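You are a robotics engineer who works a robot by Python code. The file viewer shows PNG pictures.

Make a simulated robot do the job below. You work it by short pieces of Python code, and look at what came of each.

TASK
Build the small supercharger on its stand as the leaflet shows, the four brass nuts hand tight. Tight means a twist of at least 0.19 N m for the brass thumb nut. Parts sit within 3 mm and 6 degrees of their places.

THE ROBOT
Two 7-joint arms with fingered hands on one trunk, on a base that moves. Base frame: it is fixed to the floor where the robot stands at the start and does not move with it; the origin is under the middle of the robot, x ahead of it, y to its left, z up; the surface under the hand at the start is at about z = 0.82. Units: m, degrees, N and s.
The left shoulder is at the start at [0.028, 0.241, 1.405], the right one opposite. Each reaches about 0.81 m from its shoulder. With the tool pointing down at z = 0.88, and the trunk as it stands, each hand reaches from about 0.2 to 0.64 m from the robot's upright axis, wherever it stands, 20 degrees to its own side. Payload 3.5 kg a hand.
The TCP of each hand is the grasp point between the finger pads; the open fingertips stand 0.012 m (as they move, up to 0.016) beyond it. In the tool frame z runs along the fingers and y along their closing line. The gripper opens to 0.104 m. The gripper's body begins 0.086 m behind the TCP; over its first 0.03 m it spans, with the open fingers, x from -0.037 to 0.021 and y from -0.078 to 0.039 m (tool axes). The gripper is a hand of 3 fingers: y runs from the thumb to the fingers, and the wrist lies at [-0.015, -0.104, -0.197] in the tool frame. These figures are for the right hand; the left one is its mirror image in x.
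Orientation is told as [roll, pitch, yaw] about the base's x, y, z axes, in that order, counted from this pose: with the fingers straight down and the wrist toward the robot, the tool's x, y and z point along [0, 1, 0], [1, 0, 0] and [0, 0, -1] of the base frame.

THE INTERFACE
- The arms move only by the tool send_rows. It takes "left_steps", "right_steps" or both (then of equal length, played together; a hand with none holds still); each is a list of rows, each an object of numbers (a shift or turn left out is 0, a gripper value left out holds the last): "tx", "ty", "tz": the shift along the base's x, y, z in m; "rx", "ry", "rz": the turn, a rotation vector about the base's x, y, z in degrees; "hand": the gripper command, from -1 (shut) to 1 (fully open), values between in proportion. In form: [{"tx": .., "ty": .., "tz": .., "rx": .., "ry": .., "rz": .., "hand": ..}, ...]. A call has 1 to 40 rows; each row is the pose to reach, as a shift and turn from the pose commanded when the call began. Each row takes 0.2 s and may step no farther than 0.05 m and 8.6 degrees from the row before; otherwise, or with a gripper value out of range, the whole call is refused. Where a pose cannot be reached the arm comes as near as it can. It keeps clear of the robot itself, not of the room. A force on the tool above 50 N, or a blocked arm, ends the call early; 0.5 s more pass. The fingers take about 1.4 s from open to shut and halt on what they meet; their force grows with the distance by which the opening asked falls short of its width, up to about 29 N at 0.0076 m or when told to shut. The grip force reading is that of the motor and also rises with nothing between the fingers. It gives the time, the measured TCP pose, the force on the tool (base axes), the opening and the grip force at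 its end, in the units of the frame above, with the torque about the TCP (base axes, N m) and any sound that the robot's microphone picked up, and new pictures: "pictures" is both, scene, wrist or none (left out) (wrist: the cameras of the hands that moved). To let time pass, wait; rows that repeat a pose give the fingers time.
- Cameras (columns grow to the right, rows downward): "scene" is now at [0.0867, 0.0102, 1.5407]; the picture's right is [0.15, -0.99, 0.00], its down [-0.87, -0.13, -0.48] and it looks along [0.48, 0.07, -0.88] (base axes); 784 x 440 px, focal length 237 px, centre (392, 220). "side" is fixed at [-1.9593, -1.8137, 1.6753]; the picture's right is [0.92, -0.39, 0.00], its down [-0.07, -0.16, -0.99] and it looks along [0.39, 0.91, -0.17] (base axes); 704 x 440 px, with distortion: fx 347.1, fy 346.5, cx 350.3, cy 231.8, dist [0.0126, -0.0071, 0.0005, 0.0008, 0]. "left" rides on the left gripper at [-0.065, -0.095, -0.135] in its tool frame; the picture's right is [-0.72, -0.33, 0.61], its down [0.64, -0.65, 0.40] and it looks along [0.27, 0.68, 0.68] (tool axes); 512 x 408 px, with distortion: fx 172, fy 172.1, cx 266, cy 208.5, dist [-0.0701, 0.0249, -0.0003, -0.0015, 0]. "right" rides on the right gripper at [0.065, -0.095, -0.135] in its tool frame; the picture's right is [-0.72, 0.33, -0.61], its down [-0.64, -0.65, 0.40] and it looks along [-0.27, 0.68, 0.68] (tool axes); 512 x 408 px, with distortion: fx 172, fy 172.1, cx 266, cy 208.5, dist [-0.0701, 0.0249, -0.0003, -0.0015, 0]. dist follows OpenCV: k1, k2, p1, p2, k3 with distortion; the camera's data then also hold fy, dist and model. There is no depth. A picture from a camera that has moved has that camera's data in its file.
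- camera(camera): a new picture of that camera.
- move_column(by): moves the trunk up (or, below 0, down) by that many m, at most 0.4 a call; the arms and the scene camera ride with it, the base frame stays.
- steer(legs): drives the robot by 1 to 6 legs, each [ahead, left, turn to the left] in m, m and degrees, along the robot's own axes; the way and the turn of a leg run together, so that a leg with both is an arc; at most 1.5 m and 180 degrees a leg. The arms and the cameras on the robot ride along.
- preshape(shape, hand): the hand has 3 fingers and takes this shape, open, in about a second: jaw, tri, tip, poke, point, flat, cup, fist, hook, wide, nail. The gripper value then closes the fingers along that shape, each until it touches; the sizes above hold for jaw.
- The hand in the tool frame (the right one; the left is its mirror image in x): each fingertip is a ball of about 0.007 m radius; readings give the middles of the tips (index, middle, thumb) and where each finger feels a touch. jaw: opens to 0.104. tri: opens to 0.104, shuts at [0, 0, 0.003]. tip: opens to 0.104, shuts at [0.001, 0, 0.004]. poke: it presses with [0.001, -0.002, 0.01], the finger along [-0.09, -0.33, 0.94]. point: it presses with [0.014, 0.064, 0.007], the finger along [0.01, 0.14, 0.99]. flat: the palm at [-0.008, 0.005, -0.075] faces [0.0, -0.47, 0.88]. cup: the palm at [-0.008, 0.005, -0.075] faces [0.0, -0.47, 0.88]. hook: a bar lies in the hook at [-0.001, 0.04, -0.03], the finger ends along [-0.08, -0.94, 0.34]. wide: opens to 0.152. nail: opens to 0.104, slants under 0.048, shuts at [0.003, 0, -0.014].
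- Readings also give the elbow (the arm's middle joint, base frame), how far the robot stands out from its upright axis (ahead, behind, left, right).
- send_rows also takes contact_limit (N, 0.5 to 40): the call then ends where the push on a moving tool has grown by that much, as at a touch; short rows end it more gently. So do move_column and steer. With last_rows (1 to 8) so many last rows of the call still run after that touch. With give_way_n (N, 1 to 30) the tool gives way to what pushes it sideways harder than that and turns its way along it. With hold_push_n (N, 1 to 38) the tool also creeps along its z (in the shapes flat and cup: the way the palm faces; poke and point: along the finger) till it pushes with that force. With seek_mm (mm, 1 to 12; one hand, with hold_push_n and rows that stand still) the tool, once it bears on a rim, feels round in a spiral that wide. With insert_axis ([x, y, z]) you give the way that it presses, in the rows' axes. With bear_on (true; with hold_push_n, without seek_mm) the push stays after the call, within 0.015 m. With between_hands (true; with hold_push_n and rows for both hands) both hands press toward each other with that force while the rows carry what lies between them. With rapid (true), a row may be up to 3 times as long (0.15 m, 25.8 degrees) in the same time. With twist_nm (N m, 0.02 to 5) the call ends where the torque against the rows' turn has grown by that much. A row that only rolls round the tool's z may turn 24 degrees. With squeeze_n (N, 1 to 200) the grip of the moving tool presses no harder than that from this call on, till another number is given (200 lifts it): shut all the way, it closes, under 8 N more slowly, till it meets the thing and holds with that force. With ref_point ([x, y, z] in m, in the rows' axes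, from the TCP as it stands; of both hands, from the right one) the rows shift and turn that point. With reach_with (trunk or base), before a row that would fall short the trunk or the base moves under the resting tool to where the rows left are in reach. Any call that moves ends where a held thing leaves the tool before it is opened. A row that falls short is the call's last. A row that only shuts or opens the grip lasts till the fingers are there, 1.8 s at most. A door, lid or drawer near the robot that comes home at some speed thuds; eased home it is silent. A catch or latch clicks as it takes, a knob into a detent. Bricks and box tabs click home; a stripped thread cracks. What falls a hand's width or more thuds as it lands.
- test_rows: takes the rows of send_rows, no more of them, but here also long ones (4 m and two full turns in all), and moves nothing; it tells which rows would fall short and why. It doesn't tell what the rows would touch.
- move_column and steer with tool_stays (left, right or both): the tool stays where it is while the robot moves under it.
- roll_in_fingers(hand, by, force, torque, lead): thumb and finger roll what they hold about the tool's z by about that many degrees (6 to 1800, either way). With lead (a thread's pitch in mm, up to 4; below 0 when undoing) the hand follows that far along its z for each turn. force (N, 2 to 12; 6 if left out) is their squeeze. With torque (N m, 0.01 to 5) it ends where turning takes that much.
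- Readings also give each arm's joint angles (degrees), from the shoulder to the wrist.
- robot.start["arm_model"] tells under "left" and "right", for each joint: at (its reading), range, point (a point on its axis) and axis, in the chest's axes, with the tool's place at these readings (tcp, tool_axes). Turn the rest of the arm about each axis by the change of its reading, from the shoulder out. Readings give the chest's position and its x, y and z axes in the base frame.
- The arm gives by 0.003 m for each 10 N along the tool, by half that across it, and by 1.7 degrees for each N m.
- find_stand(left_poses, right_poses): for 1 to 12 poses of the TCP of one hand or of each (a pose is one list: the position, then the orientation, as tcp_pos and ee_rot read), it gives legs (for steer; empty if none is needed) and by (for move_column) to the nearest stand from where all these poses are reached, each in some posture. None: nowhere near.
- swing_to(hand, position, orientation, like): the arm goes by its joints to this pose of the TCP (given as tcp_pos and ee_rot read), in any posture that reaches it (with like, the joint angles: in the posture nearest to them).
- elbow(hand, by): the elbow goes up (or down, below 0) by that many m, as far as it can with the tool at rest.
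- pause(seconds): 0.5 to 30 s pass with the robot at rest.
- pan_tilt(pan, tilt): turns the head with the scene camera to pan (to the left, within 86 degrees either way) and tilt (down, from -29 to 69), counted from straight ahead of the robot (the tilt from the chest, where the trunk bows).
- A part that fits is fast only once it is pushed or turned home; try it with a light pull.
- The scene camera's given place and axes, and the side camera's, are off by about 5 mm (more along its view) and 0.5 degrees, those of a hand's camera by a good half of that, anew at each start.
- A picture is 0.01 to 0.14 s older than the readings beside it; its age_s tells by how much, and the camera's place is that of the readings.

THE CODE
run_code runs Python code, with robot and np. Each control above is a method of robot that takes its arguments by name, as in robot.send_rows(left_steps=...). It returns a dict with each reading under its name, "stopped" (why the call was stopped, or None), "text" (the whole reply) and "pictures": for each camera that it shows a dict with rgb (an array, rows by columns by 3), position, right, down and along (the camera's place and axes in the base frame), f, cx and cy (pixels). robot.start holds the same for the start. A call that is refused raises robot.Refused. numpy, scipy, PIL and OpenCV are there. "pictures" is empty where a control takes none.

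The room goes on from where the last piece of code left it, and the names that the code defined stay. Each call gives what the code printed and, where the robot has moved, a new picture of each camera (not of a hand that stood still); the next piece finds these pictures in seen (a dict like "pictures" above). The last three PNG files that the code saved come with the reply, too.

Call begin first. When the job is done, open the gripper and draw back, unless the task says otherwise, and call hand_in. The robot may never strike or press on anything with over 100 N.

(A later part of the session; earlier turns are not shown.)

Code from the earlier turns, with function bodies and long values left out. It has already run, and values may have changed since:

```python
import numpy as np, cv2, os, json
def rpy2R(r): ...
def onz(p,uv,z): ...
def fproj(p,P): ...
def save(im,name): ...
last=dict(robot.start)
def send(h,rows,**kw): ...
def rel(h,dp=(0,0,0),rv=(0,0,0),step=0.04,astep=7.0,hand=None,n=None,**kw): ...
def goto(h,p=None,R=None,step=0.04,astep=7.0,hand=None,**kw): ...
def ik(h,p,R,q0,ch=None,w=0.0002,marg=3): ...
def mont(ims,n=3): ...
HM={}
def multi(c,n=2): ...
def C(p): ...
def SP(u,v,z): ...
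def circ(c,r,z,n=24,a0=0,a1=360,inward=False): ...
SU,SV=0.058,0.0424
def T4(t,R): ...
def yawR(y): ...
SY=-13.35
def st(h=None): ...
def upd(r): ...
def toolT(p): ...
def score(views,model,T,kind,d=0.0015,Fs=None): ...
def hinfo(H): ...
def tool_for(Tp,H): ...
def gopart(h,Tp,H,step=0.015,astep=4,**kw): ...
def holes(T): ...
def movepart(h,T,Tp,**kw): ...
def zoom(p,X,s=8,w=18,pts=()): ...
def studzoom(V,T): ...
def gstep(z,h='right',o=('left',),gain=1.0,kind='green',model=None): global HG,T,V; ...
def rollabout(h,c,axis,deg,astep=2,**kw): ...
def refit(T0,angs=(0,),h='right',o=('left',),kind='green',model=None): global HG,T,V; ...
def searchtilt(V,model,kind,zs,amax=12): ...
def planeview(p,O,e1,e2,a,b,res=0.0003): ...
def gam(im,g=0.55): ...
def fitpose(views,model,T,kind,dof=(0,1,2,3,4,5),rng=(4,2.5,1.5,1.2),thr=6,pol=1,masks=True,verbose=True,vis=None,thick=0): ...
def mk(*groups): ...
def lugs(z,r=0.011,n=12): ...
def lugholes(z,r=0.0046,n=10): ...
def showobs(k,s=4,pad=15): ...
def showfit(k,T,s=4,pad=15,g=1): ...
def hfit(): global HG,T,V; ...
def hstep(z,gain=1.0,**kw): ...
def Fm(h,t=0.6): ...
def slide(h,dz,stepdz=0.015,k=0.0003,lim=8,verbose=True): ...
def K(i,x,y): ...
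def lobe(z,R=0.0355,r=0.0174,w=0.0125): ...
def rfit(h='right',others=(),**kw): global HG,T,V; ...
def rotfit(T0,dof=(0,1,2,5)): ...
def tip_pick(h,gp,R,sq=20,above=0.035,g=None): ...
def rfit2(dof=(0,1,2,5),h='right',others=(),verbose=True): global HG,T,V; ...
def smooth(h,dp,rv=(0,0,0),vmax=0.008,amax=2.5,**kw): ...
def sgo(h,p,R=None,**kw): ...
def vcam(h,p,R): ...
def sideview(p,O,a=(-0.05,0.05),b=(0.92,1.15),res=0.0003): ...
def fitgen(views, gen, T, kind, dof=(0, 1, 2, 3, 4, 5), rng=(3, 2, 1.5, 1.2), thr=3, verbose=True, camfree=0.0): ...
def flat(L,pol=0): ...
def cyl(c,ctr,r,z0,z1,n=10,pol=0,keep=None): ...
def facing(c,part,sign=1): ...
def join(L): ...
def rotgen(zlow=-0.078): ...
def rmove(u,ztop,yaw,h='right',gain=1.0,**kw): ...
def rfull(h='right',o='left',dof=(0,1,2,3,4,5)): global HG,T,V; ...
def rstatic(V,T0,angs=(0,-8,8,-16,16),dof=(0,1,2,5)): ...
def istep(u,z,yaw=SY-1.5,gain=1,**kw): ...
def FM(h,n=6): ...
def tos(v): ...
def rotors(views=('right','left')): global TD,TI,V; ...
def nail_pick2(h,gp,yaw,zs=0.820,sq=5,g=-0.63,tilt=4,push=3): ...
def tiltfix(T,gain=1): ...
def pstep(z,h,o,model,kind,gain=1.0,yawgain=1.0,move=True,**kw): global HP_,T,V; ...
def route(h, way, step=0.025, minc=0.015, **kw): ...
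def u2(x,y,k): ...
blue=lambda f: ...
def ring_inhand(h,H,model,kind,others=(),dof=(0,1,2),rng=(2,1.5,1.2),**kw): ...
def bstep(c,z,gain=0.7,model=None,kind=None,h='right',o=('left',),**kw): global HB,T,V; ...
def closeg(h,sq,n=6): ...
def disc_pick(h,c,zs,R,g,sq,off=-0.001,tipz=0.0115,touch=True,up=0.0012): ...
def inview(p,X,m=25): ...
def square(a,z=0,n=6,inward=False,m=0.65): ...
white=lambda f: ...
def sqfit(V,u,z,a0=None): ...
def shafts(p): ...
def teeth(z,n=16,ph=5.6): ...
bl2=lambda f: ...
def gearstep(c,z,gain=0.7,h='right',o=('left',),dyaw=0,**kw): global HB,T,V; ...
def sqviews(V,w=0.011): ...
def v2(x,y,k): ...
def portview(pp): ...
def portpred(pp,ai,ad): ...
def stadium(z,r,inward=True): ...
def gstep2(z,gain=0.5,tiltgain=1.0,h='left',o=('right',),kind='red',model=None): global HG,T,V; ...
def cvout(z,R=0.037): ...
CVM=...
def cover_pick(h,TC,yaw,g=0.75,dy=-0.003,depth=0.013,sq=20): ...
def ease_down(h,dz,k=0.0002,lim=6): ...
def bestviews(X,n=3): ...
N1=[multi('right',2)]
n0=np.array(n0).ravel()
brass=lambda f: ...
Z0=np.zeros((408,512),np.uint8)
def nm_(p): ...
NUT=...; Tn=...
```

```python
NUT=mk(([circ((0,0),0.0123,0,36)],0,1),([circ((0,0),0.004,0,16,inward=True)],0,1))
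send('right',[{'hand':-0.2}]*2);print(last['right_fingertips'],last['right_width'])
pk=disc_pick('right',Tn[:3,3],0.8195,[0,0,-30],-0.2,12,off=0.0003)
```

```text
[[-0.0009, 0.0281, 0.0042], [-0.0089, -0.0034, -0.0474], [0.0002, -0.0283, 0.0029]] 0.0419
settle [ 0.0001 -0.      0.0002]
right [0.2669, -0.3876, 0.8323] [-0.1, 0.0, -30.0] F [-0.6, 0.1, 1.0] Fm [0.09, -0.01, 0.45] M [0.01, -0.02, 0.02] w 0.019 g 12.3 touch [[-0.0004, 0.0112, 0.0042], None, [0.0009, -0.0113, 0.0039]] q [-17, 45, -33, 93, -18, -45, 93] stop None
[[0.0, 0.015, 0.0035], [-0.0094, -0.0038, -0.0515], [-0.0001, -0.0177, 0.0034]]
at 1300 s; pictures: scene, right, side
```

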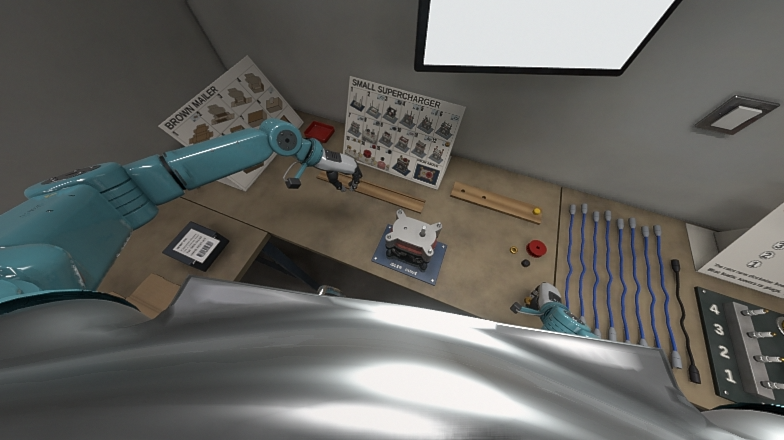

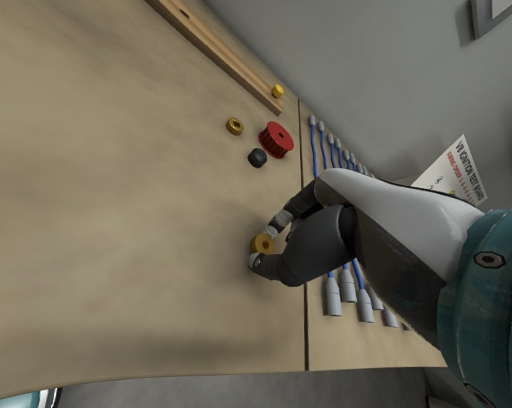

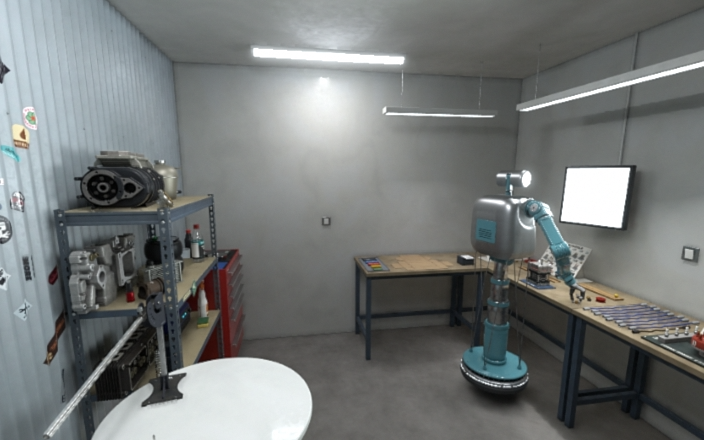

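```python
p=multi('right',2);Tt=toolT(p)
T0=fitpose([nm_(p)],NUT,T4(Tn[:3,3]*[1,1,0]+[0,0,0.8335],np.eye(3)),brass,dof=(0,1));HB=np.linalg.inv(Tt)@T0;print(hinfo(HB))
im0=zoom(C(p),T0[:3,3],s=14,w=20,pts=NUT[0]+T0[:3,3])
rel('right',[0,0,0.016],step=0.004);st('right')
HB,T,V=ring_inhand('right',HB,NUT,brass,dof=(0,1));print(hinfo(HB))
save(mont([im0,zoom(V[0],T[:3,3],s=14,w=20,pts=NUT[0]@T[:3,:3].T+T[:3,3])],2),'a.png')
for yw_ in (10,20,30,40):
    q,e=ik('right',SP(SU,SV,1.0),rpy2R([0,0,yw_]),np.array([22,5,-61,103,-15,-99,70.]));print(yw_,q.round(),e)
```

```text
pos [ 0.2679 -0.3881  0.8335] yaw 90.00 tilt(x,y) 0.00 0.00 uv [390.  -16.2] n [41] mad 0.18 sd [0.08 0.06]
inhand t [-0.3  0.2 -1.2] rot [  -0.09    0.1  -120.09]
right [0.2665, -0.3868, 0.8487] [-0.1, 0.0, -30.1] F [0.5, -0.3, 0.3] Fm None M [0.0, 0.0, -0.03] w 0.0182 g 12.0 touch [[0.0003, 0.0111, 0.0039], None, [0.0005, -0.0125, 0.0032]] q [-18, 47, -32, 97, -16, -47, 92] stop None
pos [ 0.2674 -0.3869  0.8493] yaw 90.01 tilt(x,y) -0.01 -0.07 uv [389. -17.] n [25] mad 0.30 sd [0.22 0.16]
inhand t [-0.3  0.4 -1.2] rot [  -0.09    0.1  -120.09]
10 [ 23.  25. -57. 109.   4. -75.  51.] 1.8630660986119244e-06
20 [ 26.  29. -59. 109.  11. -68.  44.] 5.470356493606539e-07
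30 [ 29.  32. -61. 108.  19. -62.  35.] 4.859338294840117e-07
40 [ 32.  34. -63. 106.  29. -56.  24.] 6.556008000902496e-07
at 1301 s; pictures: scene, right, side, a.png
```

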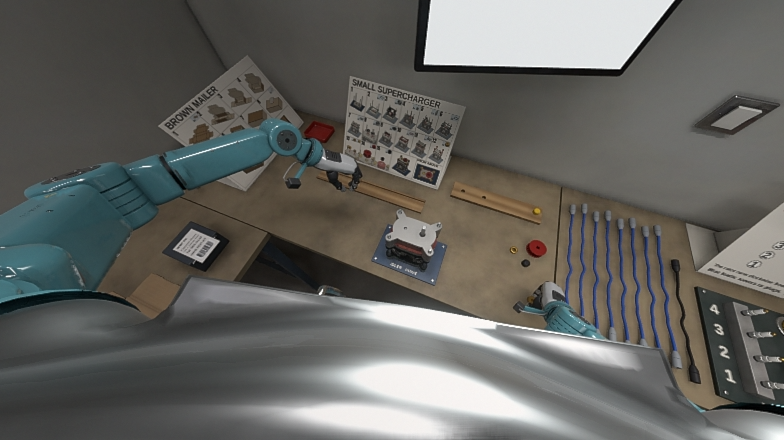

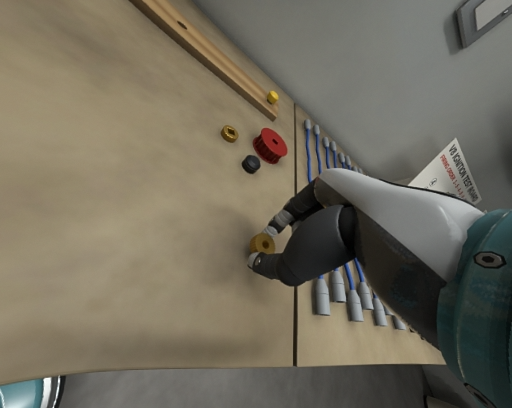

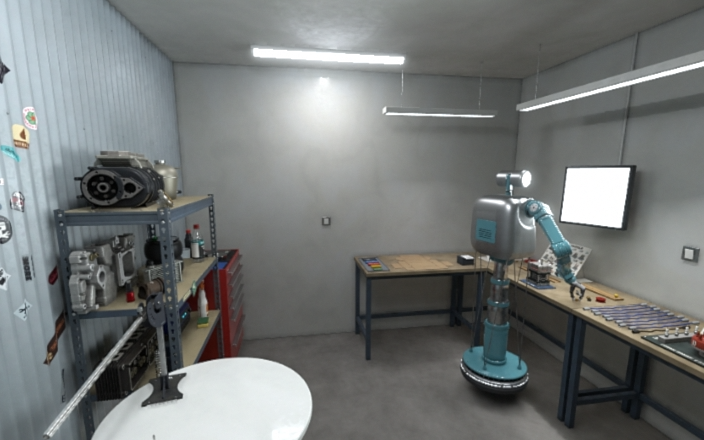

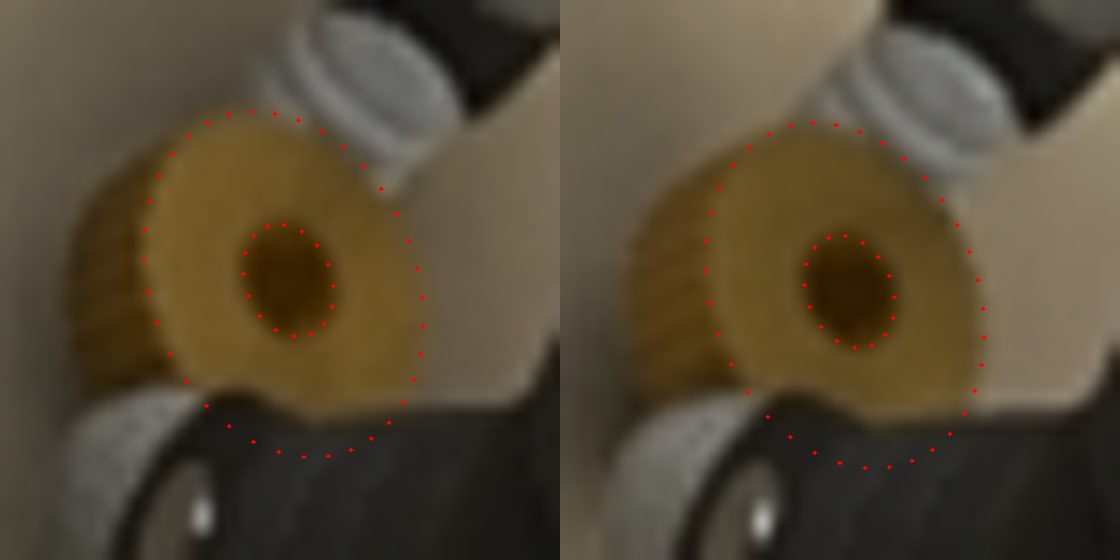

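```python
S1=SP(SU,SV,0.999)
ok=route('right',[(np.array([0.29,-0.38,0.93]),[0,0,-25]),(np.array([0.38,-0.27,1.03]),[0,0,0]),(S1+[0,-0.06,0.045],[0,0,30]),(S1+[0,0,0.03],[0,0,30])],step=0.025,minc=0.01)
st('right')
HB,T,V=ring_inhand('right',HB,NUT,brass,others=('left',),dof=(0,1,2));print(hinfo(HB))
save(mont([zoom(v,S1+[0,0,0.015],s=10,w=35,pts=np.vstack([NUT[0]@T[:3,:3].T+T[:3,3],circ(S1,0.003,0.999,12)[0]])) for v in V],2),'a.png')
```

```text
worst (0.038, 'studs', 0, array([ 0.402, -0.079,  1.029]))
goto err [-0.0016 -0.0007 -0.0031] [-0.2  0.2  0.2]
goto err [-0.0043  0.0035  0.002 ] [-0.  -0.1 -0.1]
goto err [ 0.0038 -0.0026  0.0006] [-0.  -0.1  0. ]
right [0.3978, -0.076, 1.0284] [0.1, 0.1, 30.0] F [-0.1, 0.7, 0.1] Fm None M [-0.03, 0.01, -0.01] w 0.0173 g 12.0 touch [[-0.001, 0.0109, 0.0039], None, [-0.0003, -0.0116, 0.0028]] q [27, 31, -55, 113, 20, -69, 32] stop None
pos [ 0.3969 -0.076   1.0311] yaw 150.09 tilt(x,y) 0.23 -0.15 uv [56.6 37.2] n [25, 30] mad 0.29 sd [0.17 0.13 0.17]
inhand t [ 0.2 -0.8 -2.7] rot [  -0.09    0.1  -120.09]
at 1307 s; pictures: scene, right, side, a.png
```

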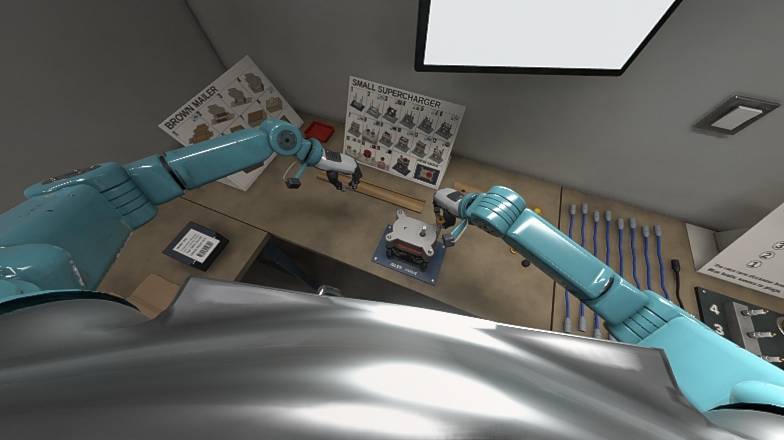

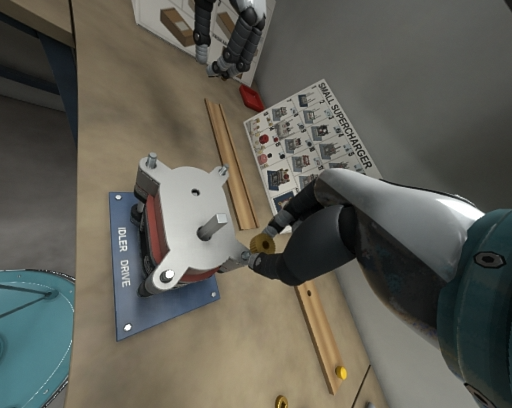

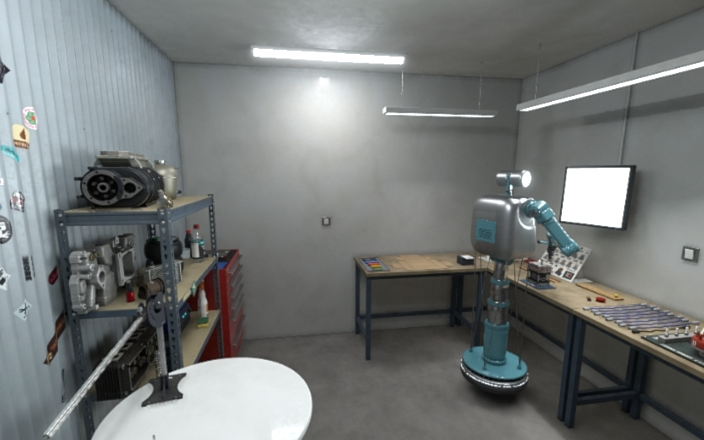

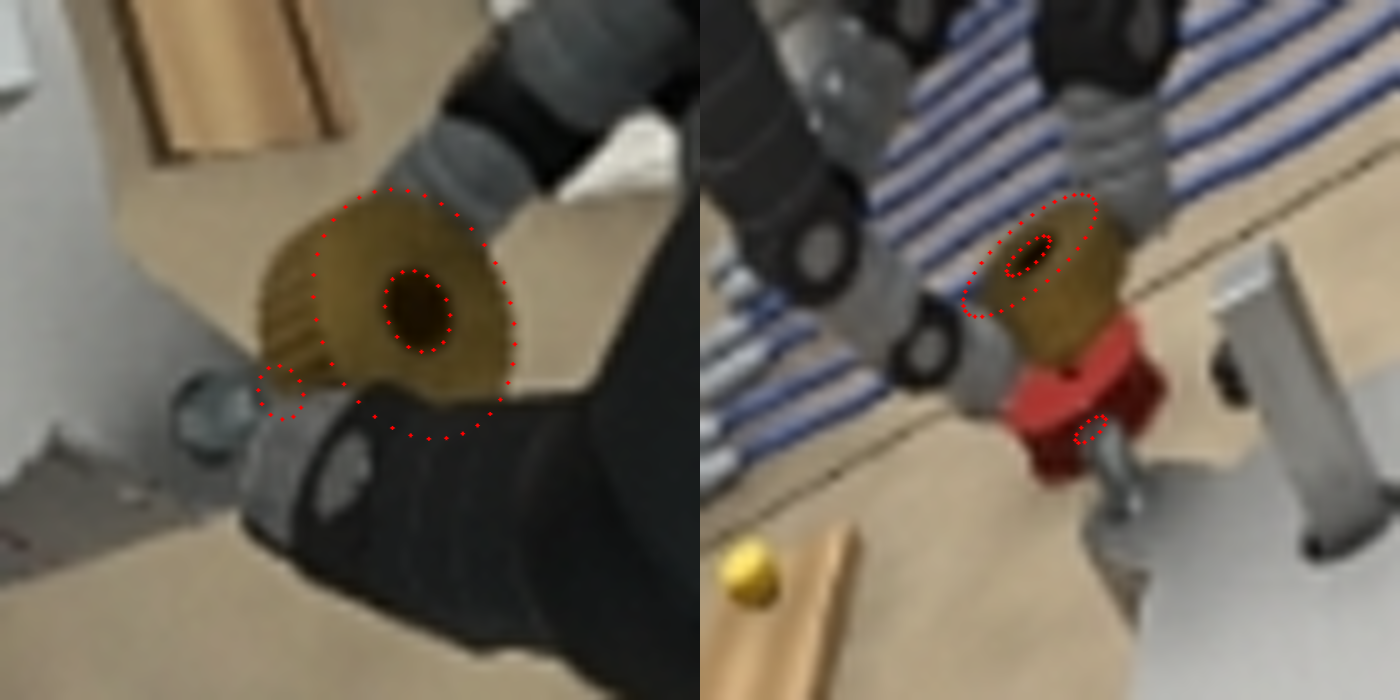

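```python
TCOV=T4(SP(0,0,0.982),yawR(SY))
HB[:3,3]=[-0.0003,0.0004,-0.0012]
def nutmeas(h,ab,model=None,kind=None,loc=None):
    global HB,T,V,TC_
    model=NUT if model is None else model;kind=brass if kind is None else kind
    p=multi(h,2);Tt=toolT(p);q=nm_(p);V=[q]
    T=fitpose([q],model,Tt@HB,kind,dof=(0,1),rng=(2,1.5,1.2),verbose=False);HB=np.linalg.inv(Tt)@T
    q2=dict(q);q2['mask']=HM[h]
    TC_=fitpose([q2],CVM,TCOV,'gray',dof=(0,1,5),rng=(3,2,1.5,1.2))
    S=TC_[:3,3]+TC_[:3,:3]@(np.array([ab[0]*SU,ab[1]*SV,0]) if loc is None else loc)
    e=S-T[:3,3];print('in hand',(HB[:3,3]*1000).round(1),'err',(e[:2]*1000).round(1),'top z',T[2,3].round(4),last[h+'_wrist_force'])
    return e[:2]
e=nutmeas('right',(1,1))
for z in (1.022,1.018):
    rel('right',np.r_[e*0.8,z-T[2,3]],step=0.004);e=nutmeas('right',(1,1))
pl=C(multi('left',2))
save(mont([zoom(v,S1+[0,0,0.01],s=10,w=35,pts=np.vstack([NUT[0]@T[:3,:3].T+T[:3,3],CVM[0]@TC_[:3,:3].T+TC_[:3,3]])) for v in V+[pl]],2),'a.png')
```

```text
pos [ 0.3752 -0.0121  0.982 ] yaw -13.32 tilt(x,y) 0.00 0.00 uv [-0.6  1.4] n [128] mad 0.45 sd [0.12 0.14 0.16]
in hand [-0.5  0.4 -1.2] err [ 4.8 -2.3] top z 1.0296 [-0.1, 0.7, 0.1]
pos [ 0.3762 -0.0127  0.982 ] yaw -12.95 tilt(x,y) 0.00 0.00 uv [-0.3  2.5] n [124] mad 0.44 sd [0.13 0.16 0.17]
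in hand [-0.5  0.4 -1.2] err [2.1 0.6] top z 1.0232 [0.0, 0.2, -0.9]
pos [ 0.3751 -0.0126  0.982 ] yaw -13.09 tilt(x,y) 0.00 0.00 uv [-0.1  1.4] n [118] mad 0.43 sd [0.13 0.14 0.13]
in hand [-0.5  0.3 -1.2] err [ 0.3 -1. ] top z 1.0179 [0.5, 0.1, -0.4]
at 1309 s; pictures: scene, right, side, a.png
```

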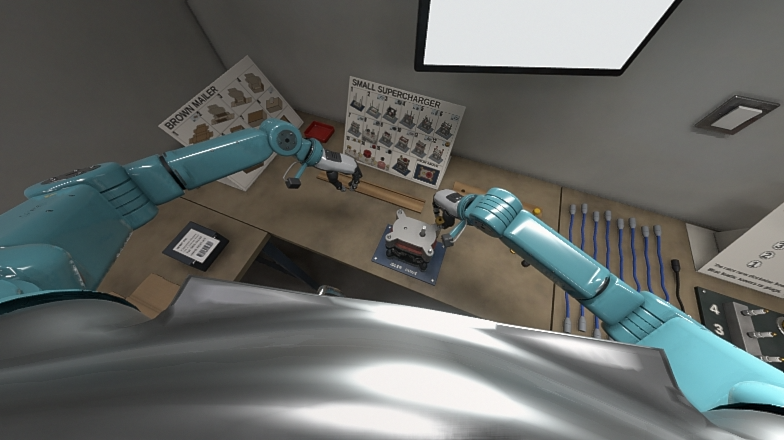

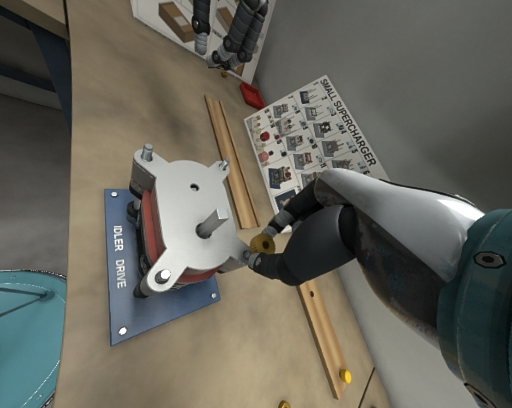

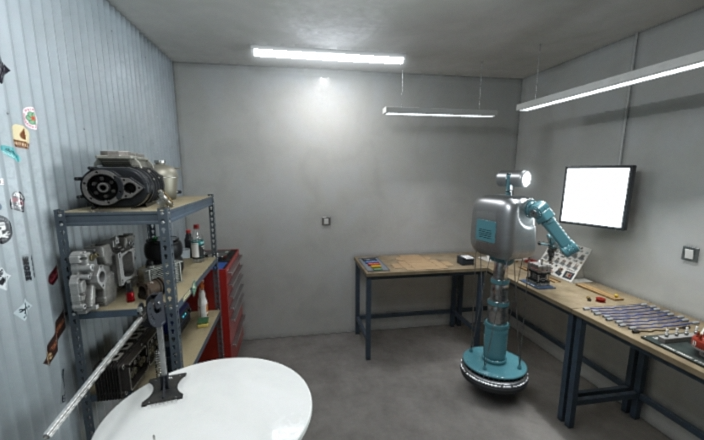

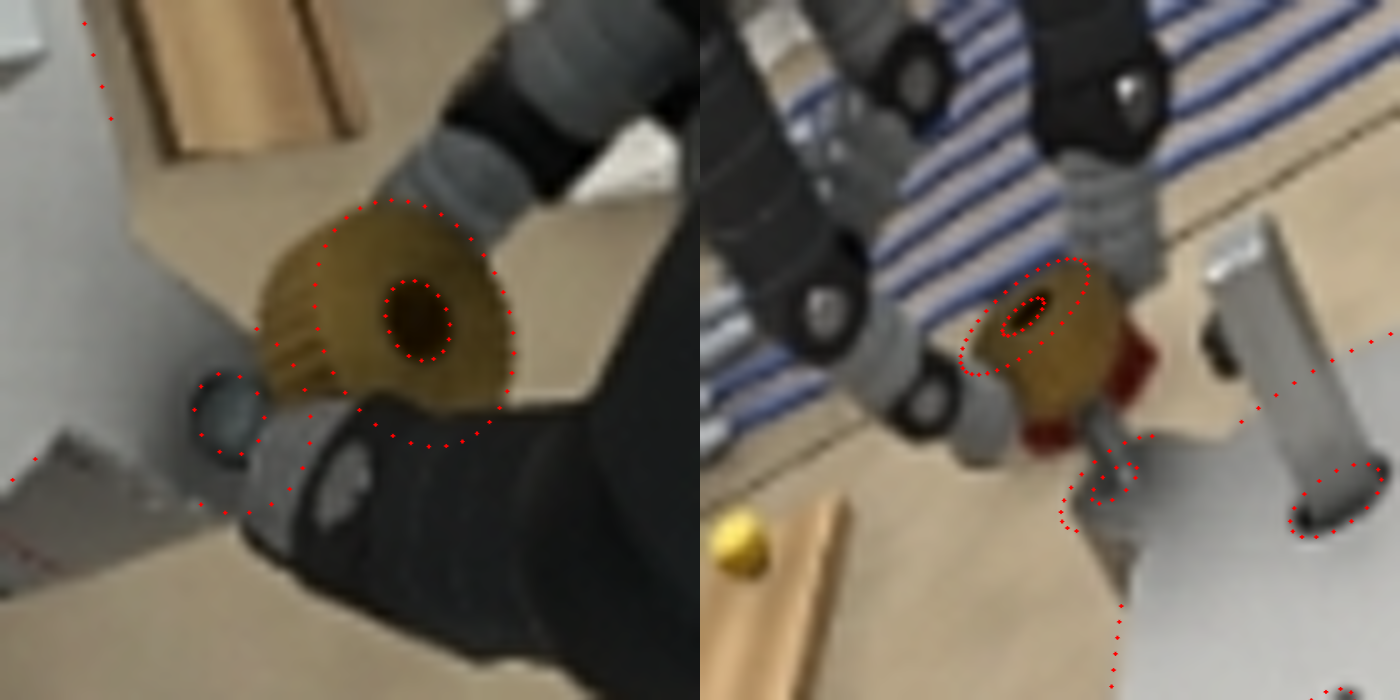

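```python
rel('right',np.r_[e*0.7,-0.002],step=0.004);e=nutmeas('right',(1,1))
rel('right',np.r_[e*0.6,0],step=0.004);e=nutmeas('right',(1,1))
rel('right',[0,0,-0.012],step=0.002,contact_limit=3);st('right');e=nutmeas('right',(1,1))
pl=C(multi('left',2))
save(mont([zoom(v,S1+[0,0,0.005],s=10,w=35,pts=np.vstack([NUT[0]@T[:3,:3].T+T[:3,3]])) for v in V+[pl]],2),'a.png')
```

```text
pos [ 0.3749 -0.0117  0.982 ] yaw -13.17 tilt(x,y) 0.00 0.00 uv [-0.9  1. ] n [122] mad 0.45 sd [0.12 0.14 0.14]
in hand [-0.2  0.2 -1.2] err [-1.3 -0.2] top z 1.0156 [-0.4, -0.4, -1.0]
pos [ 0.3751 -0.0117  0.982 ] yaw -13.03 tilt(x,y) 0.00 0.00 uv [-1.   1.2] n [116] mad 0.33 sd [0.09 0.09 0.09]
in hand [-0.2  0.2 -1.2] err [0.1 0.6] top z 1.0169 [0.5, -0.8, -1.3]
right [0.4012, -0.0785, 1.0026] [-0.2, 0.1, 29.9] F [0.9, -0.2, -1.1] Fm None M [-0.01, -0.02, 0.0] w 0.0166 g 11.7 touch [[0.0004, 0.0124, 0.0039], None, [0.0009, -0.0123, 0.0031]] q [26, 30, -56, 108, 19, -64, 31] stop None
pos [ 0.3749 -0.0125  0.982 ] yaw -13.33 tilt(x,y) 0.00 0.00 uv [-0.1  1.2] n [112] mad 0.35 sd [0.09 0.09 0.11]
in hand [-0.2  0.4 -1.2] err [0.9 0.3] top z 1.0042 [0.9, -0.2, -1.1]
at 1311 s; pictures: scene, right, side, a.png
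```

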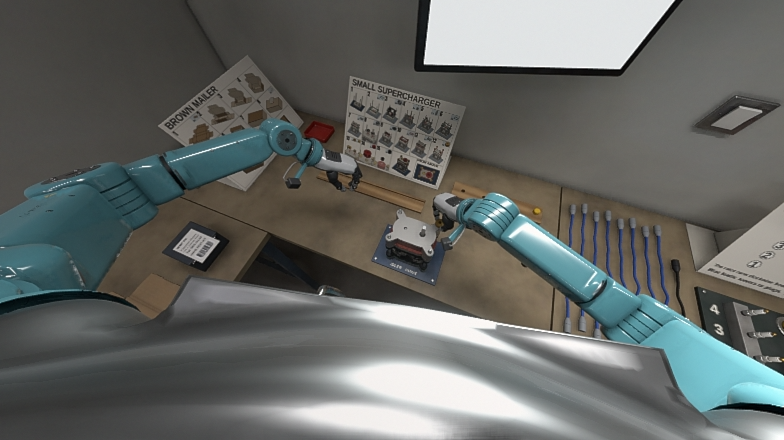

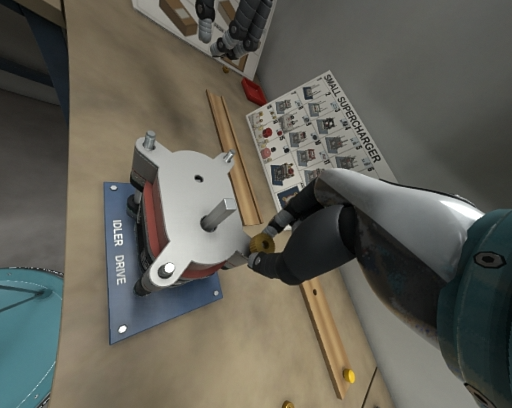

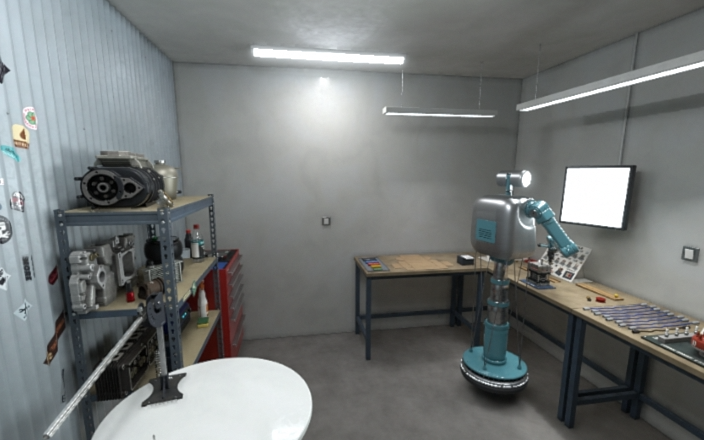

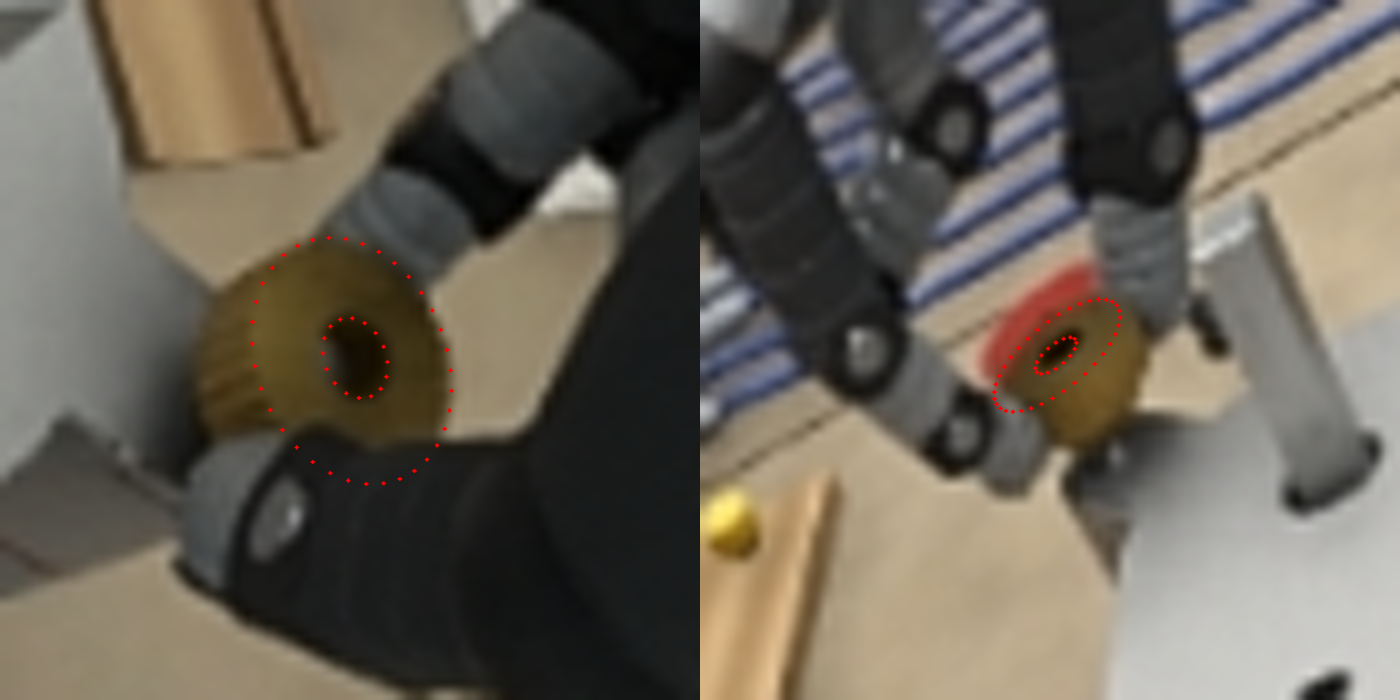

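```python
rel('right',np.r_[e*0.4,-0.008],step=0.0015,contact_limit=3);st('right');print(last['text'][-300:]);e=nutmeas('right',(1,1))
print(Fm('right'))
pl=C(multi('left',2))
save(mont([zoom(v,S1+[0,0,0.0],s=10,w=35,pts=np.vstack([NUT[0]@T[:3,:3].T+T[:3,3]])) for v in V+[pl]],2),'a.png')
```

```text
>> stopped in row 4 (right hand): the force on the tool changed by as much as was asked; the commanded pose now lies on the row's line, as far along as the tool got
STOPPED: stopped in row 4 (right hand): the force on the tool changed by as much as was asked; the commanded pose now lies on the row's line, as far along as the tool got
right [0.4013, -0.0791, 1.0001] [-0.2, 0.1, 29.9] F [0.6, -0.8, 1.1] Fm None M [0.0, 0.02, -0.01] w 0.0165 g 11.7 touch [[0.0004, 0.0109, 0.0043], None, [0.0008, -0.0125, 0.0026]] q [25, 30, -56, 108, 19, -64, 31] stop stopped in row 4 (right hand): the force on the tool changed by as much as was asked; the commanded pose now lies on the row's line, as far along as the tool got
 [0.0056, -0.0003, 1.4345]
chest axes: [[0.9999, 0.0, -0.0159], [0.0, 1.0, 0.0001], [0.0159, -0.0001, 0.9999]]
head pan, tilt: [8.8, 61.3]
stopped in row 4 (right hand): the force on the tool changed by as much as was asked; the commanded pose now lies on the row's line, as far along as the tool got
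pos [ 0.3744 -0.0124  0.982 ] yaw -13.28 tilt(x,y) 0.00 0.00 uv [-0.1  0.7] n [114] mad 0.49 sd [0.15 0.15 0.15]
in hand [-0.3  0.1 -1.2] err [0.3 0.2] top z 1.0009 [0.6, -0.8, 1.1]
[ 0.89 -0.91  0.82]
at 1313 s; pictures: scene, side, a.png
```

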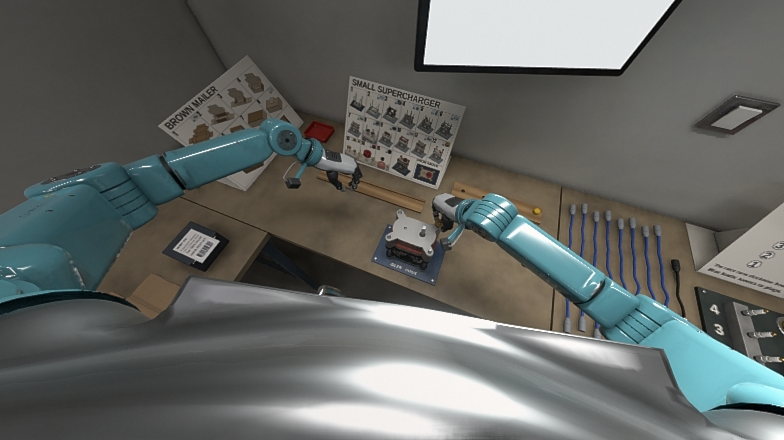

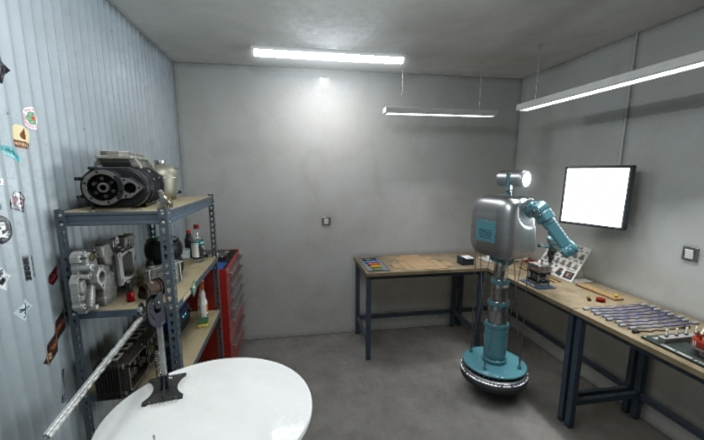

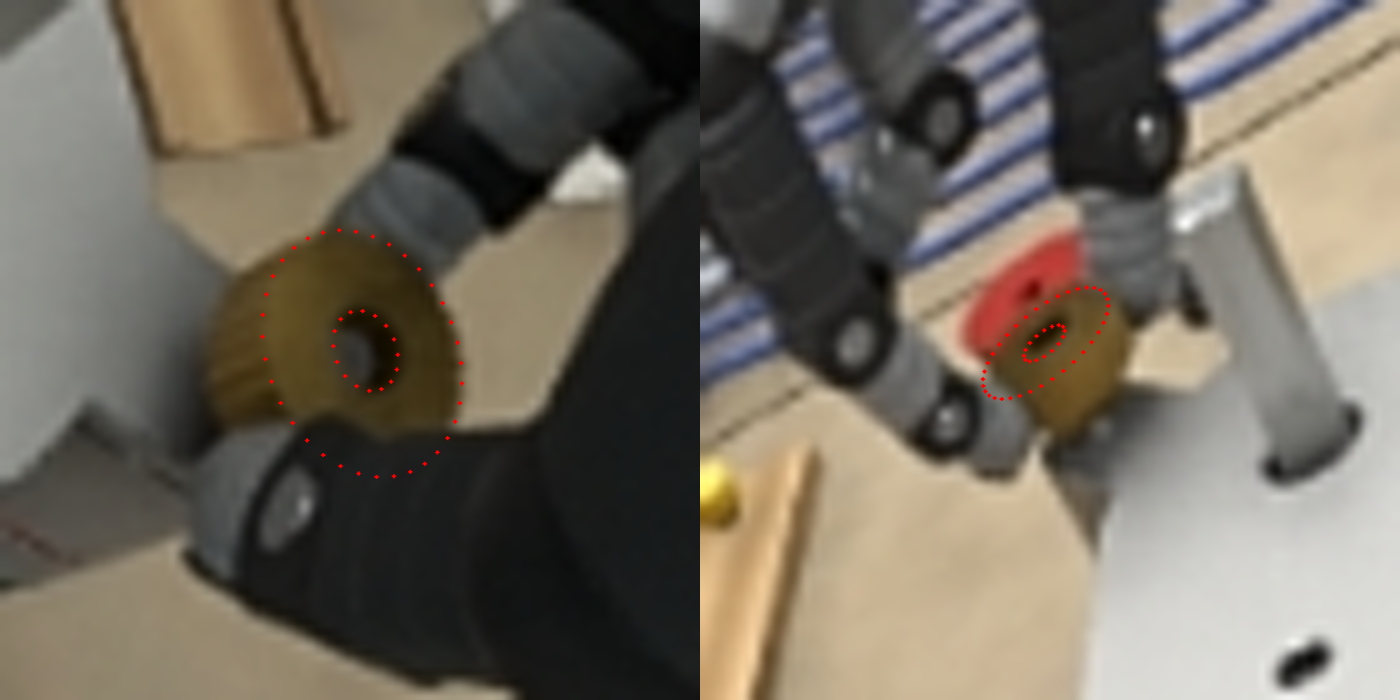

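```python
r=upd(robot.roll_in_fingers(hand='right',by=360,lead=1.25,torque=0.1));print(r['text'])
e=nutmeas('right',(1,1))
pl=C(multi('left',2))
save(mont([zoom(v,S1+[0,0,0.0],s=10,w=35,pts=np.vstack([NUT[0]@T[:3,:3].T+T[:3,3]])) for v in V+[pl]],2),'a.png')
```

```text
>> fingers rolled: 358.0 | strokes: 10
time: 1333.7
left_tcp_pos: [0.4589, 0.1916, 1.0315]
left_ee_rot: [0.1, 0.1, -64.8]
left_wrist_force: [-1.1, -0.6, 0.6]
left_moment: [-0.01, 0.02, -0.02]
left_width: 0.0077
left_finger_force: 0.0
left_shape: jaw
left_fingertips: [[-0.0064, 0.0108, 0.0039], [0.0114, 0.0113, 0.0028], [0.0008, -0.0124, 0.0028]]
left_joint angles: [50.1, 47.1, -69.3, 88.9, 83.8, -46.8, -35.3]
left_elbow: [0.2033, 0.4441, 1.2914]
right_tcp_pos: [0.4007, -0.0793, 0.9984]
right_ee_rot: [-0.2, 0.1, 29.9]
right_wrist_force: [-0.6, 0.7, 0.0]
right_moment: [0.03, -0.04, 0.0]
right_width: 0.0253
right_finger_force: 0.0
right_shape: tip
right_fingertips: [[0.0061, 0.0193, 0.0043], [-0.0094, -0.0033, -0.0509], [-0.0048, -0.0206, 0.0025]]
right_joint angles: [25.3, 29.6, -56.2, 107.7, 18.4, -63.5, 30.8]
right_elbow: [0.1537, -0.3716, 1.1901]
trunk travel left (down, up): [-0.528, 0.226]
robot x, y, heading: [0.002, -0.0014, -0.1]
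stands out: [0.501, 0.24, 0.516, 0.44]
chest position: [0.0056, -0.0002, 1.4345]
chest axes: [[0.9999, 0.0, -0.016], [0.0, 1.0, 0.0], [0.016, 0.0, 0.9999]]
head pan, tilt: [8.8, 61.3]
fingers rolled: 358.0
strokes: 10
pos [ 0.3741 -0.0133  0.982 ] yaw -13.30 tilt(x,y) 0.00 0.00 uv [0.8 0.6] n [113] mad 0.41 sd [0.11 0.13 0.1 ]
in hand [-1.   0.3 -1.2] err [0.3 0.2] top z 0.9994 [-0.6, 0.7, 0.0]
at 1334 s; pictures: scene, right, side, a.png
```

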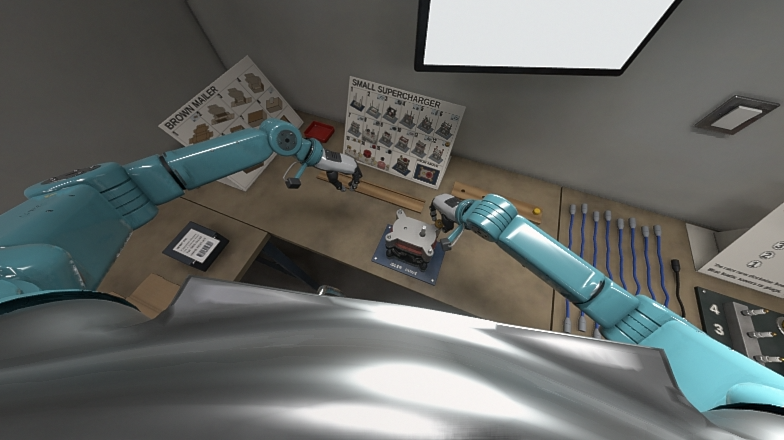

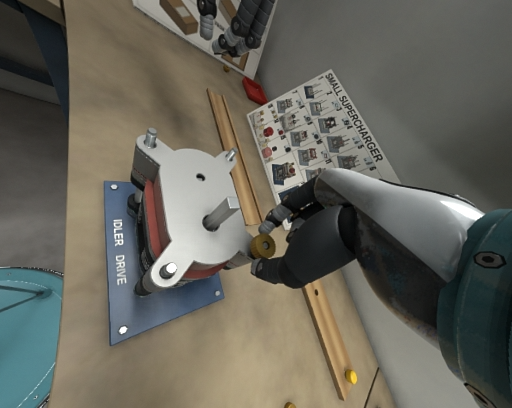

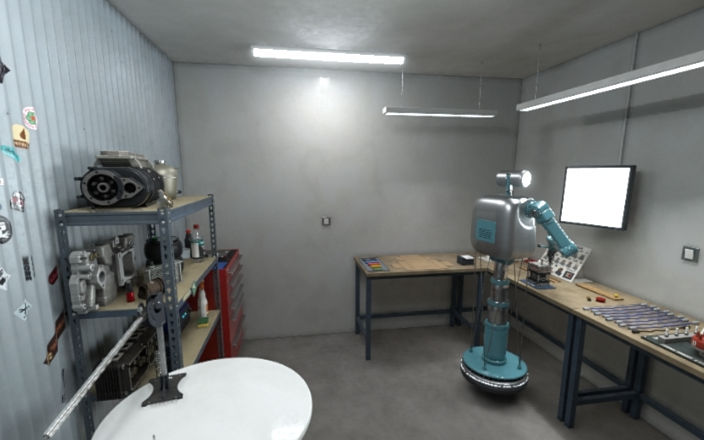

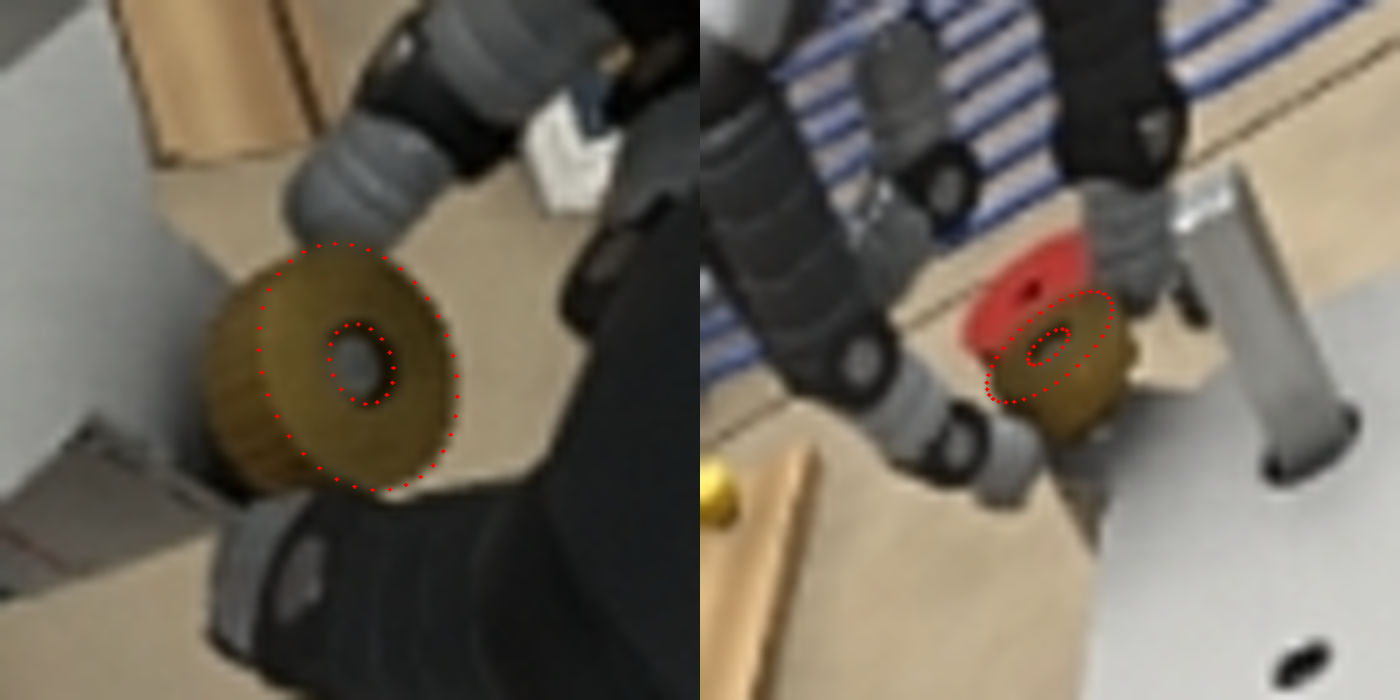

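```python
r=upd(robot.roll_in_fingers(hand='right',by=1080,lead=1.25,torque=0.1));print(r['text'][-200:]);st('right')
e=nutmeas('right',(1,1))
pl=C(multi('left',2))
save(mont([zoom(v,S1+[0,0,0.0],s=10,w=35,pts=np.vstack([NUT[0]@T[:3,:3].T+T[:3,3]])) for v in V+[pl]],2),'a.png')
```

```text
>> fingers rolled: 1029.0 | strokes: 26 | stopped: the jaws are shut, and hold nothing
]
chest axes: [[0.9999, 0.0001, -0.0159], [-0.0001, 1.0, -0.0003], [0.0159, 0.0003, 0.9999]]
head pan, tilt: [8.8, 61.3]
fingers rolled: 1029.0
strokes: 26
stopped: the jaws are shut, and hold nothing
right [0.4023, -0.0772, 1.0107] [-0.2, 0.0, 29.9] F [-0.4, 1.5, 1.9] Fm [0.2, -0.15, 4.54] M [-0.19, 0.1, -0.04] w 0.0 g 9.2 touch None q [26, 30, -56, 109, 20, -65, 31] stop the jaws are shut, and hold nothing
pos [ 0.3743 -0.0119  0.982 ] yaw -13.15 tilt(x,y) 0.00 0.00 uv [-0.5  0.4] n [115] mad 0.44 sd [0.12 0.13 0.14]
in hand [-13.1  -2.5  -1.2] err [-5.1 12.6] top z 1.012 [-0.4, 1.5, 1.9]
at 1394 s; pictures: scene, right, side, a.png
```

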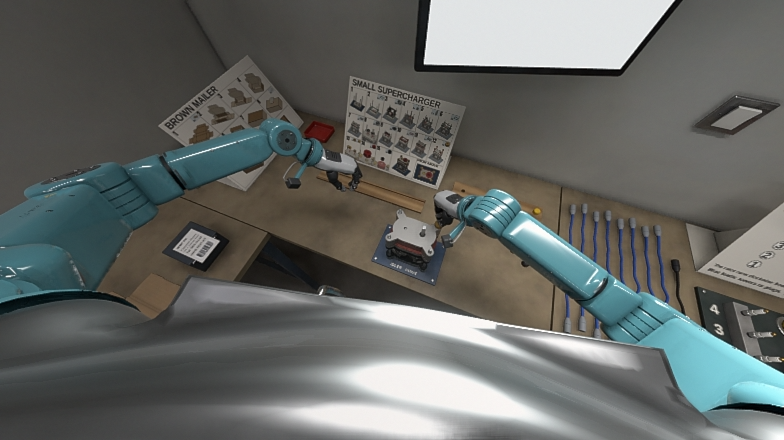

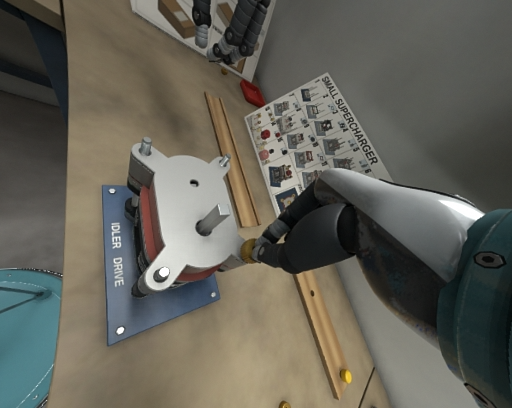

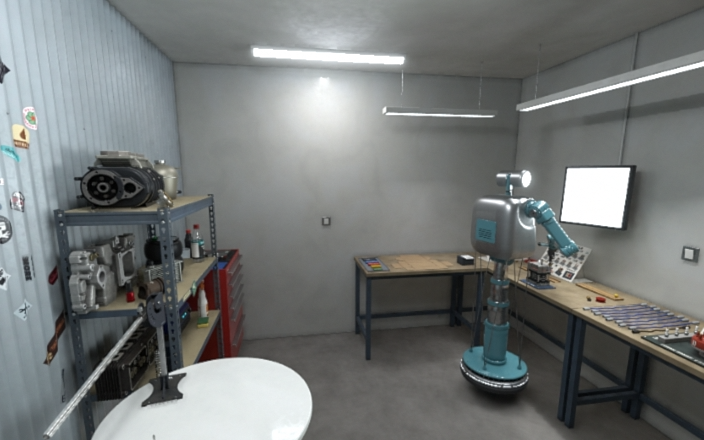

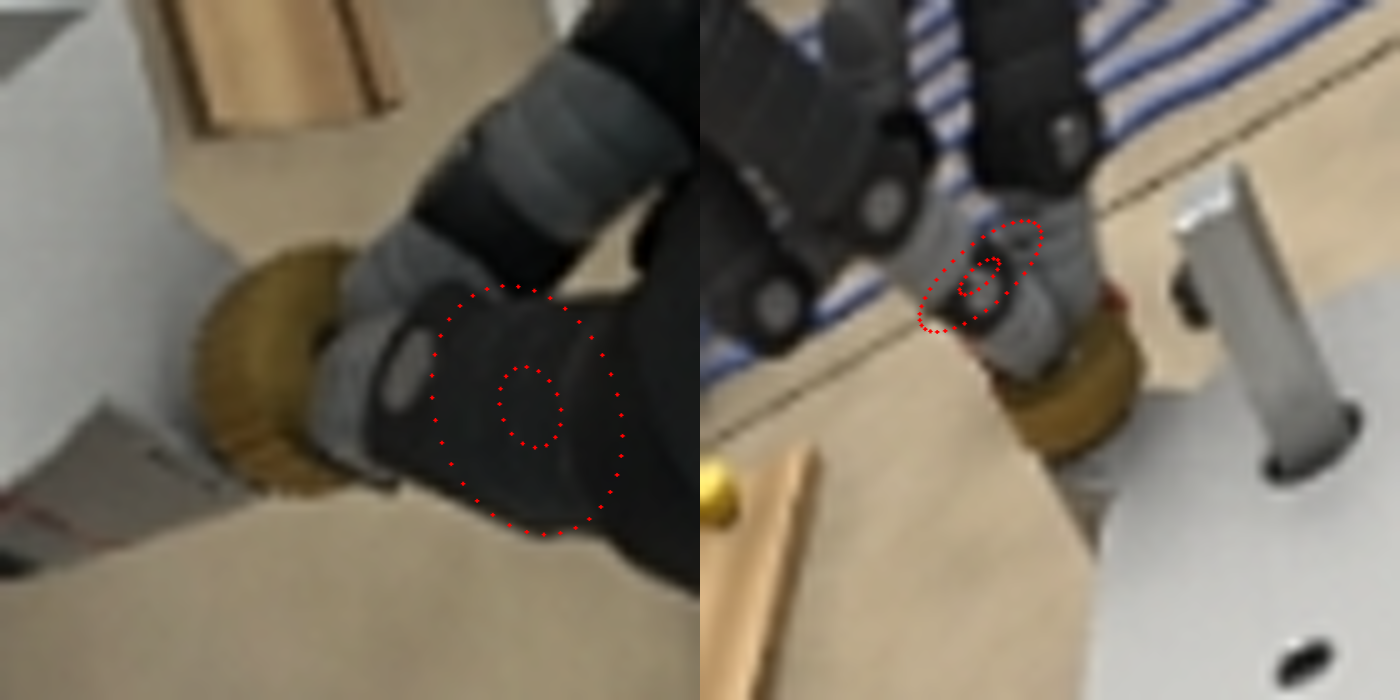

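```python
send('right',[{'hand':-0.2}]*2);st('right')
def nutz(h,ab,others=(),z0=0.998,show_=True):
    global V,TC_,Tn
    p=multi(h,2);q=nm_(p);q2=dict(q);q2['mask']=HM[h]
    TC_=fitpose([q2],CVM,TCOV,'gray',dof=(0,1,5),rng=(3,2,1.5,1.2),verbose=False)
    S=TC_[:3,3]+TC_[:3,:3]@np.array([ab[0]*SU,ab[1]*SV,0])
    best=None
    for z in (z0-0.002,z0,z0+0.002):
        t=fitpose([q],NUT,T4(np.r_[S[:2],z],np.eye(3)),brass,dof=(2,),rng=(2,1.5,1.2),verbose=False,thr=4)
        pp,P,e,n=fitpose.obs[0];r=((fproj(pp,P+t[:3,3])-e)*n).sum(1);sc=(abs(r)<0.5).sum()
        if best is None or sc>best[0]: best=(sc,t)
    Tn=best[1];Tt=toolT(p)
    print('nut top',Tn[2,3].round(4),'score',best[0],'axis in hand',((np.linalg.inv(Tt)@Tn)[:3,3]*1000).round(1))
    V=[q]+[C(multi(o,2)) for o in others]
    if show_: save(mont([gam(zoom(v,Tn[:3,3],s=12,w=28,pts=NUT[0]+Tn[:3,3]),0.7) for v in V],len(V)),'a.png')
    return Tn[:3,3],Tt
n_,Tt=nutz('right',(1,1),('left',))
```

```text
right [0.4017, -0.0792, 1.0091] [-0.2, 0.1, 29.9] F [-0.3, -0.1, -0.6] Fm [0.09, 0.15, 0.61] M [0.0, 0.0, -0.01] w 0.0411 g 0.1 touch None q [26, 30, -56, 109, 20, -65, 30] stop None
nut top 0.996 score 21 axis in hand [ 1.1  0.4 13.3]
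at 1396 s; pictures: scene, right, side, a.png
```

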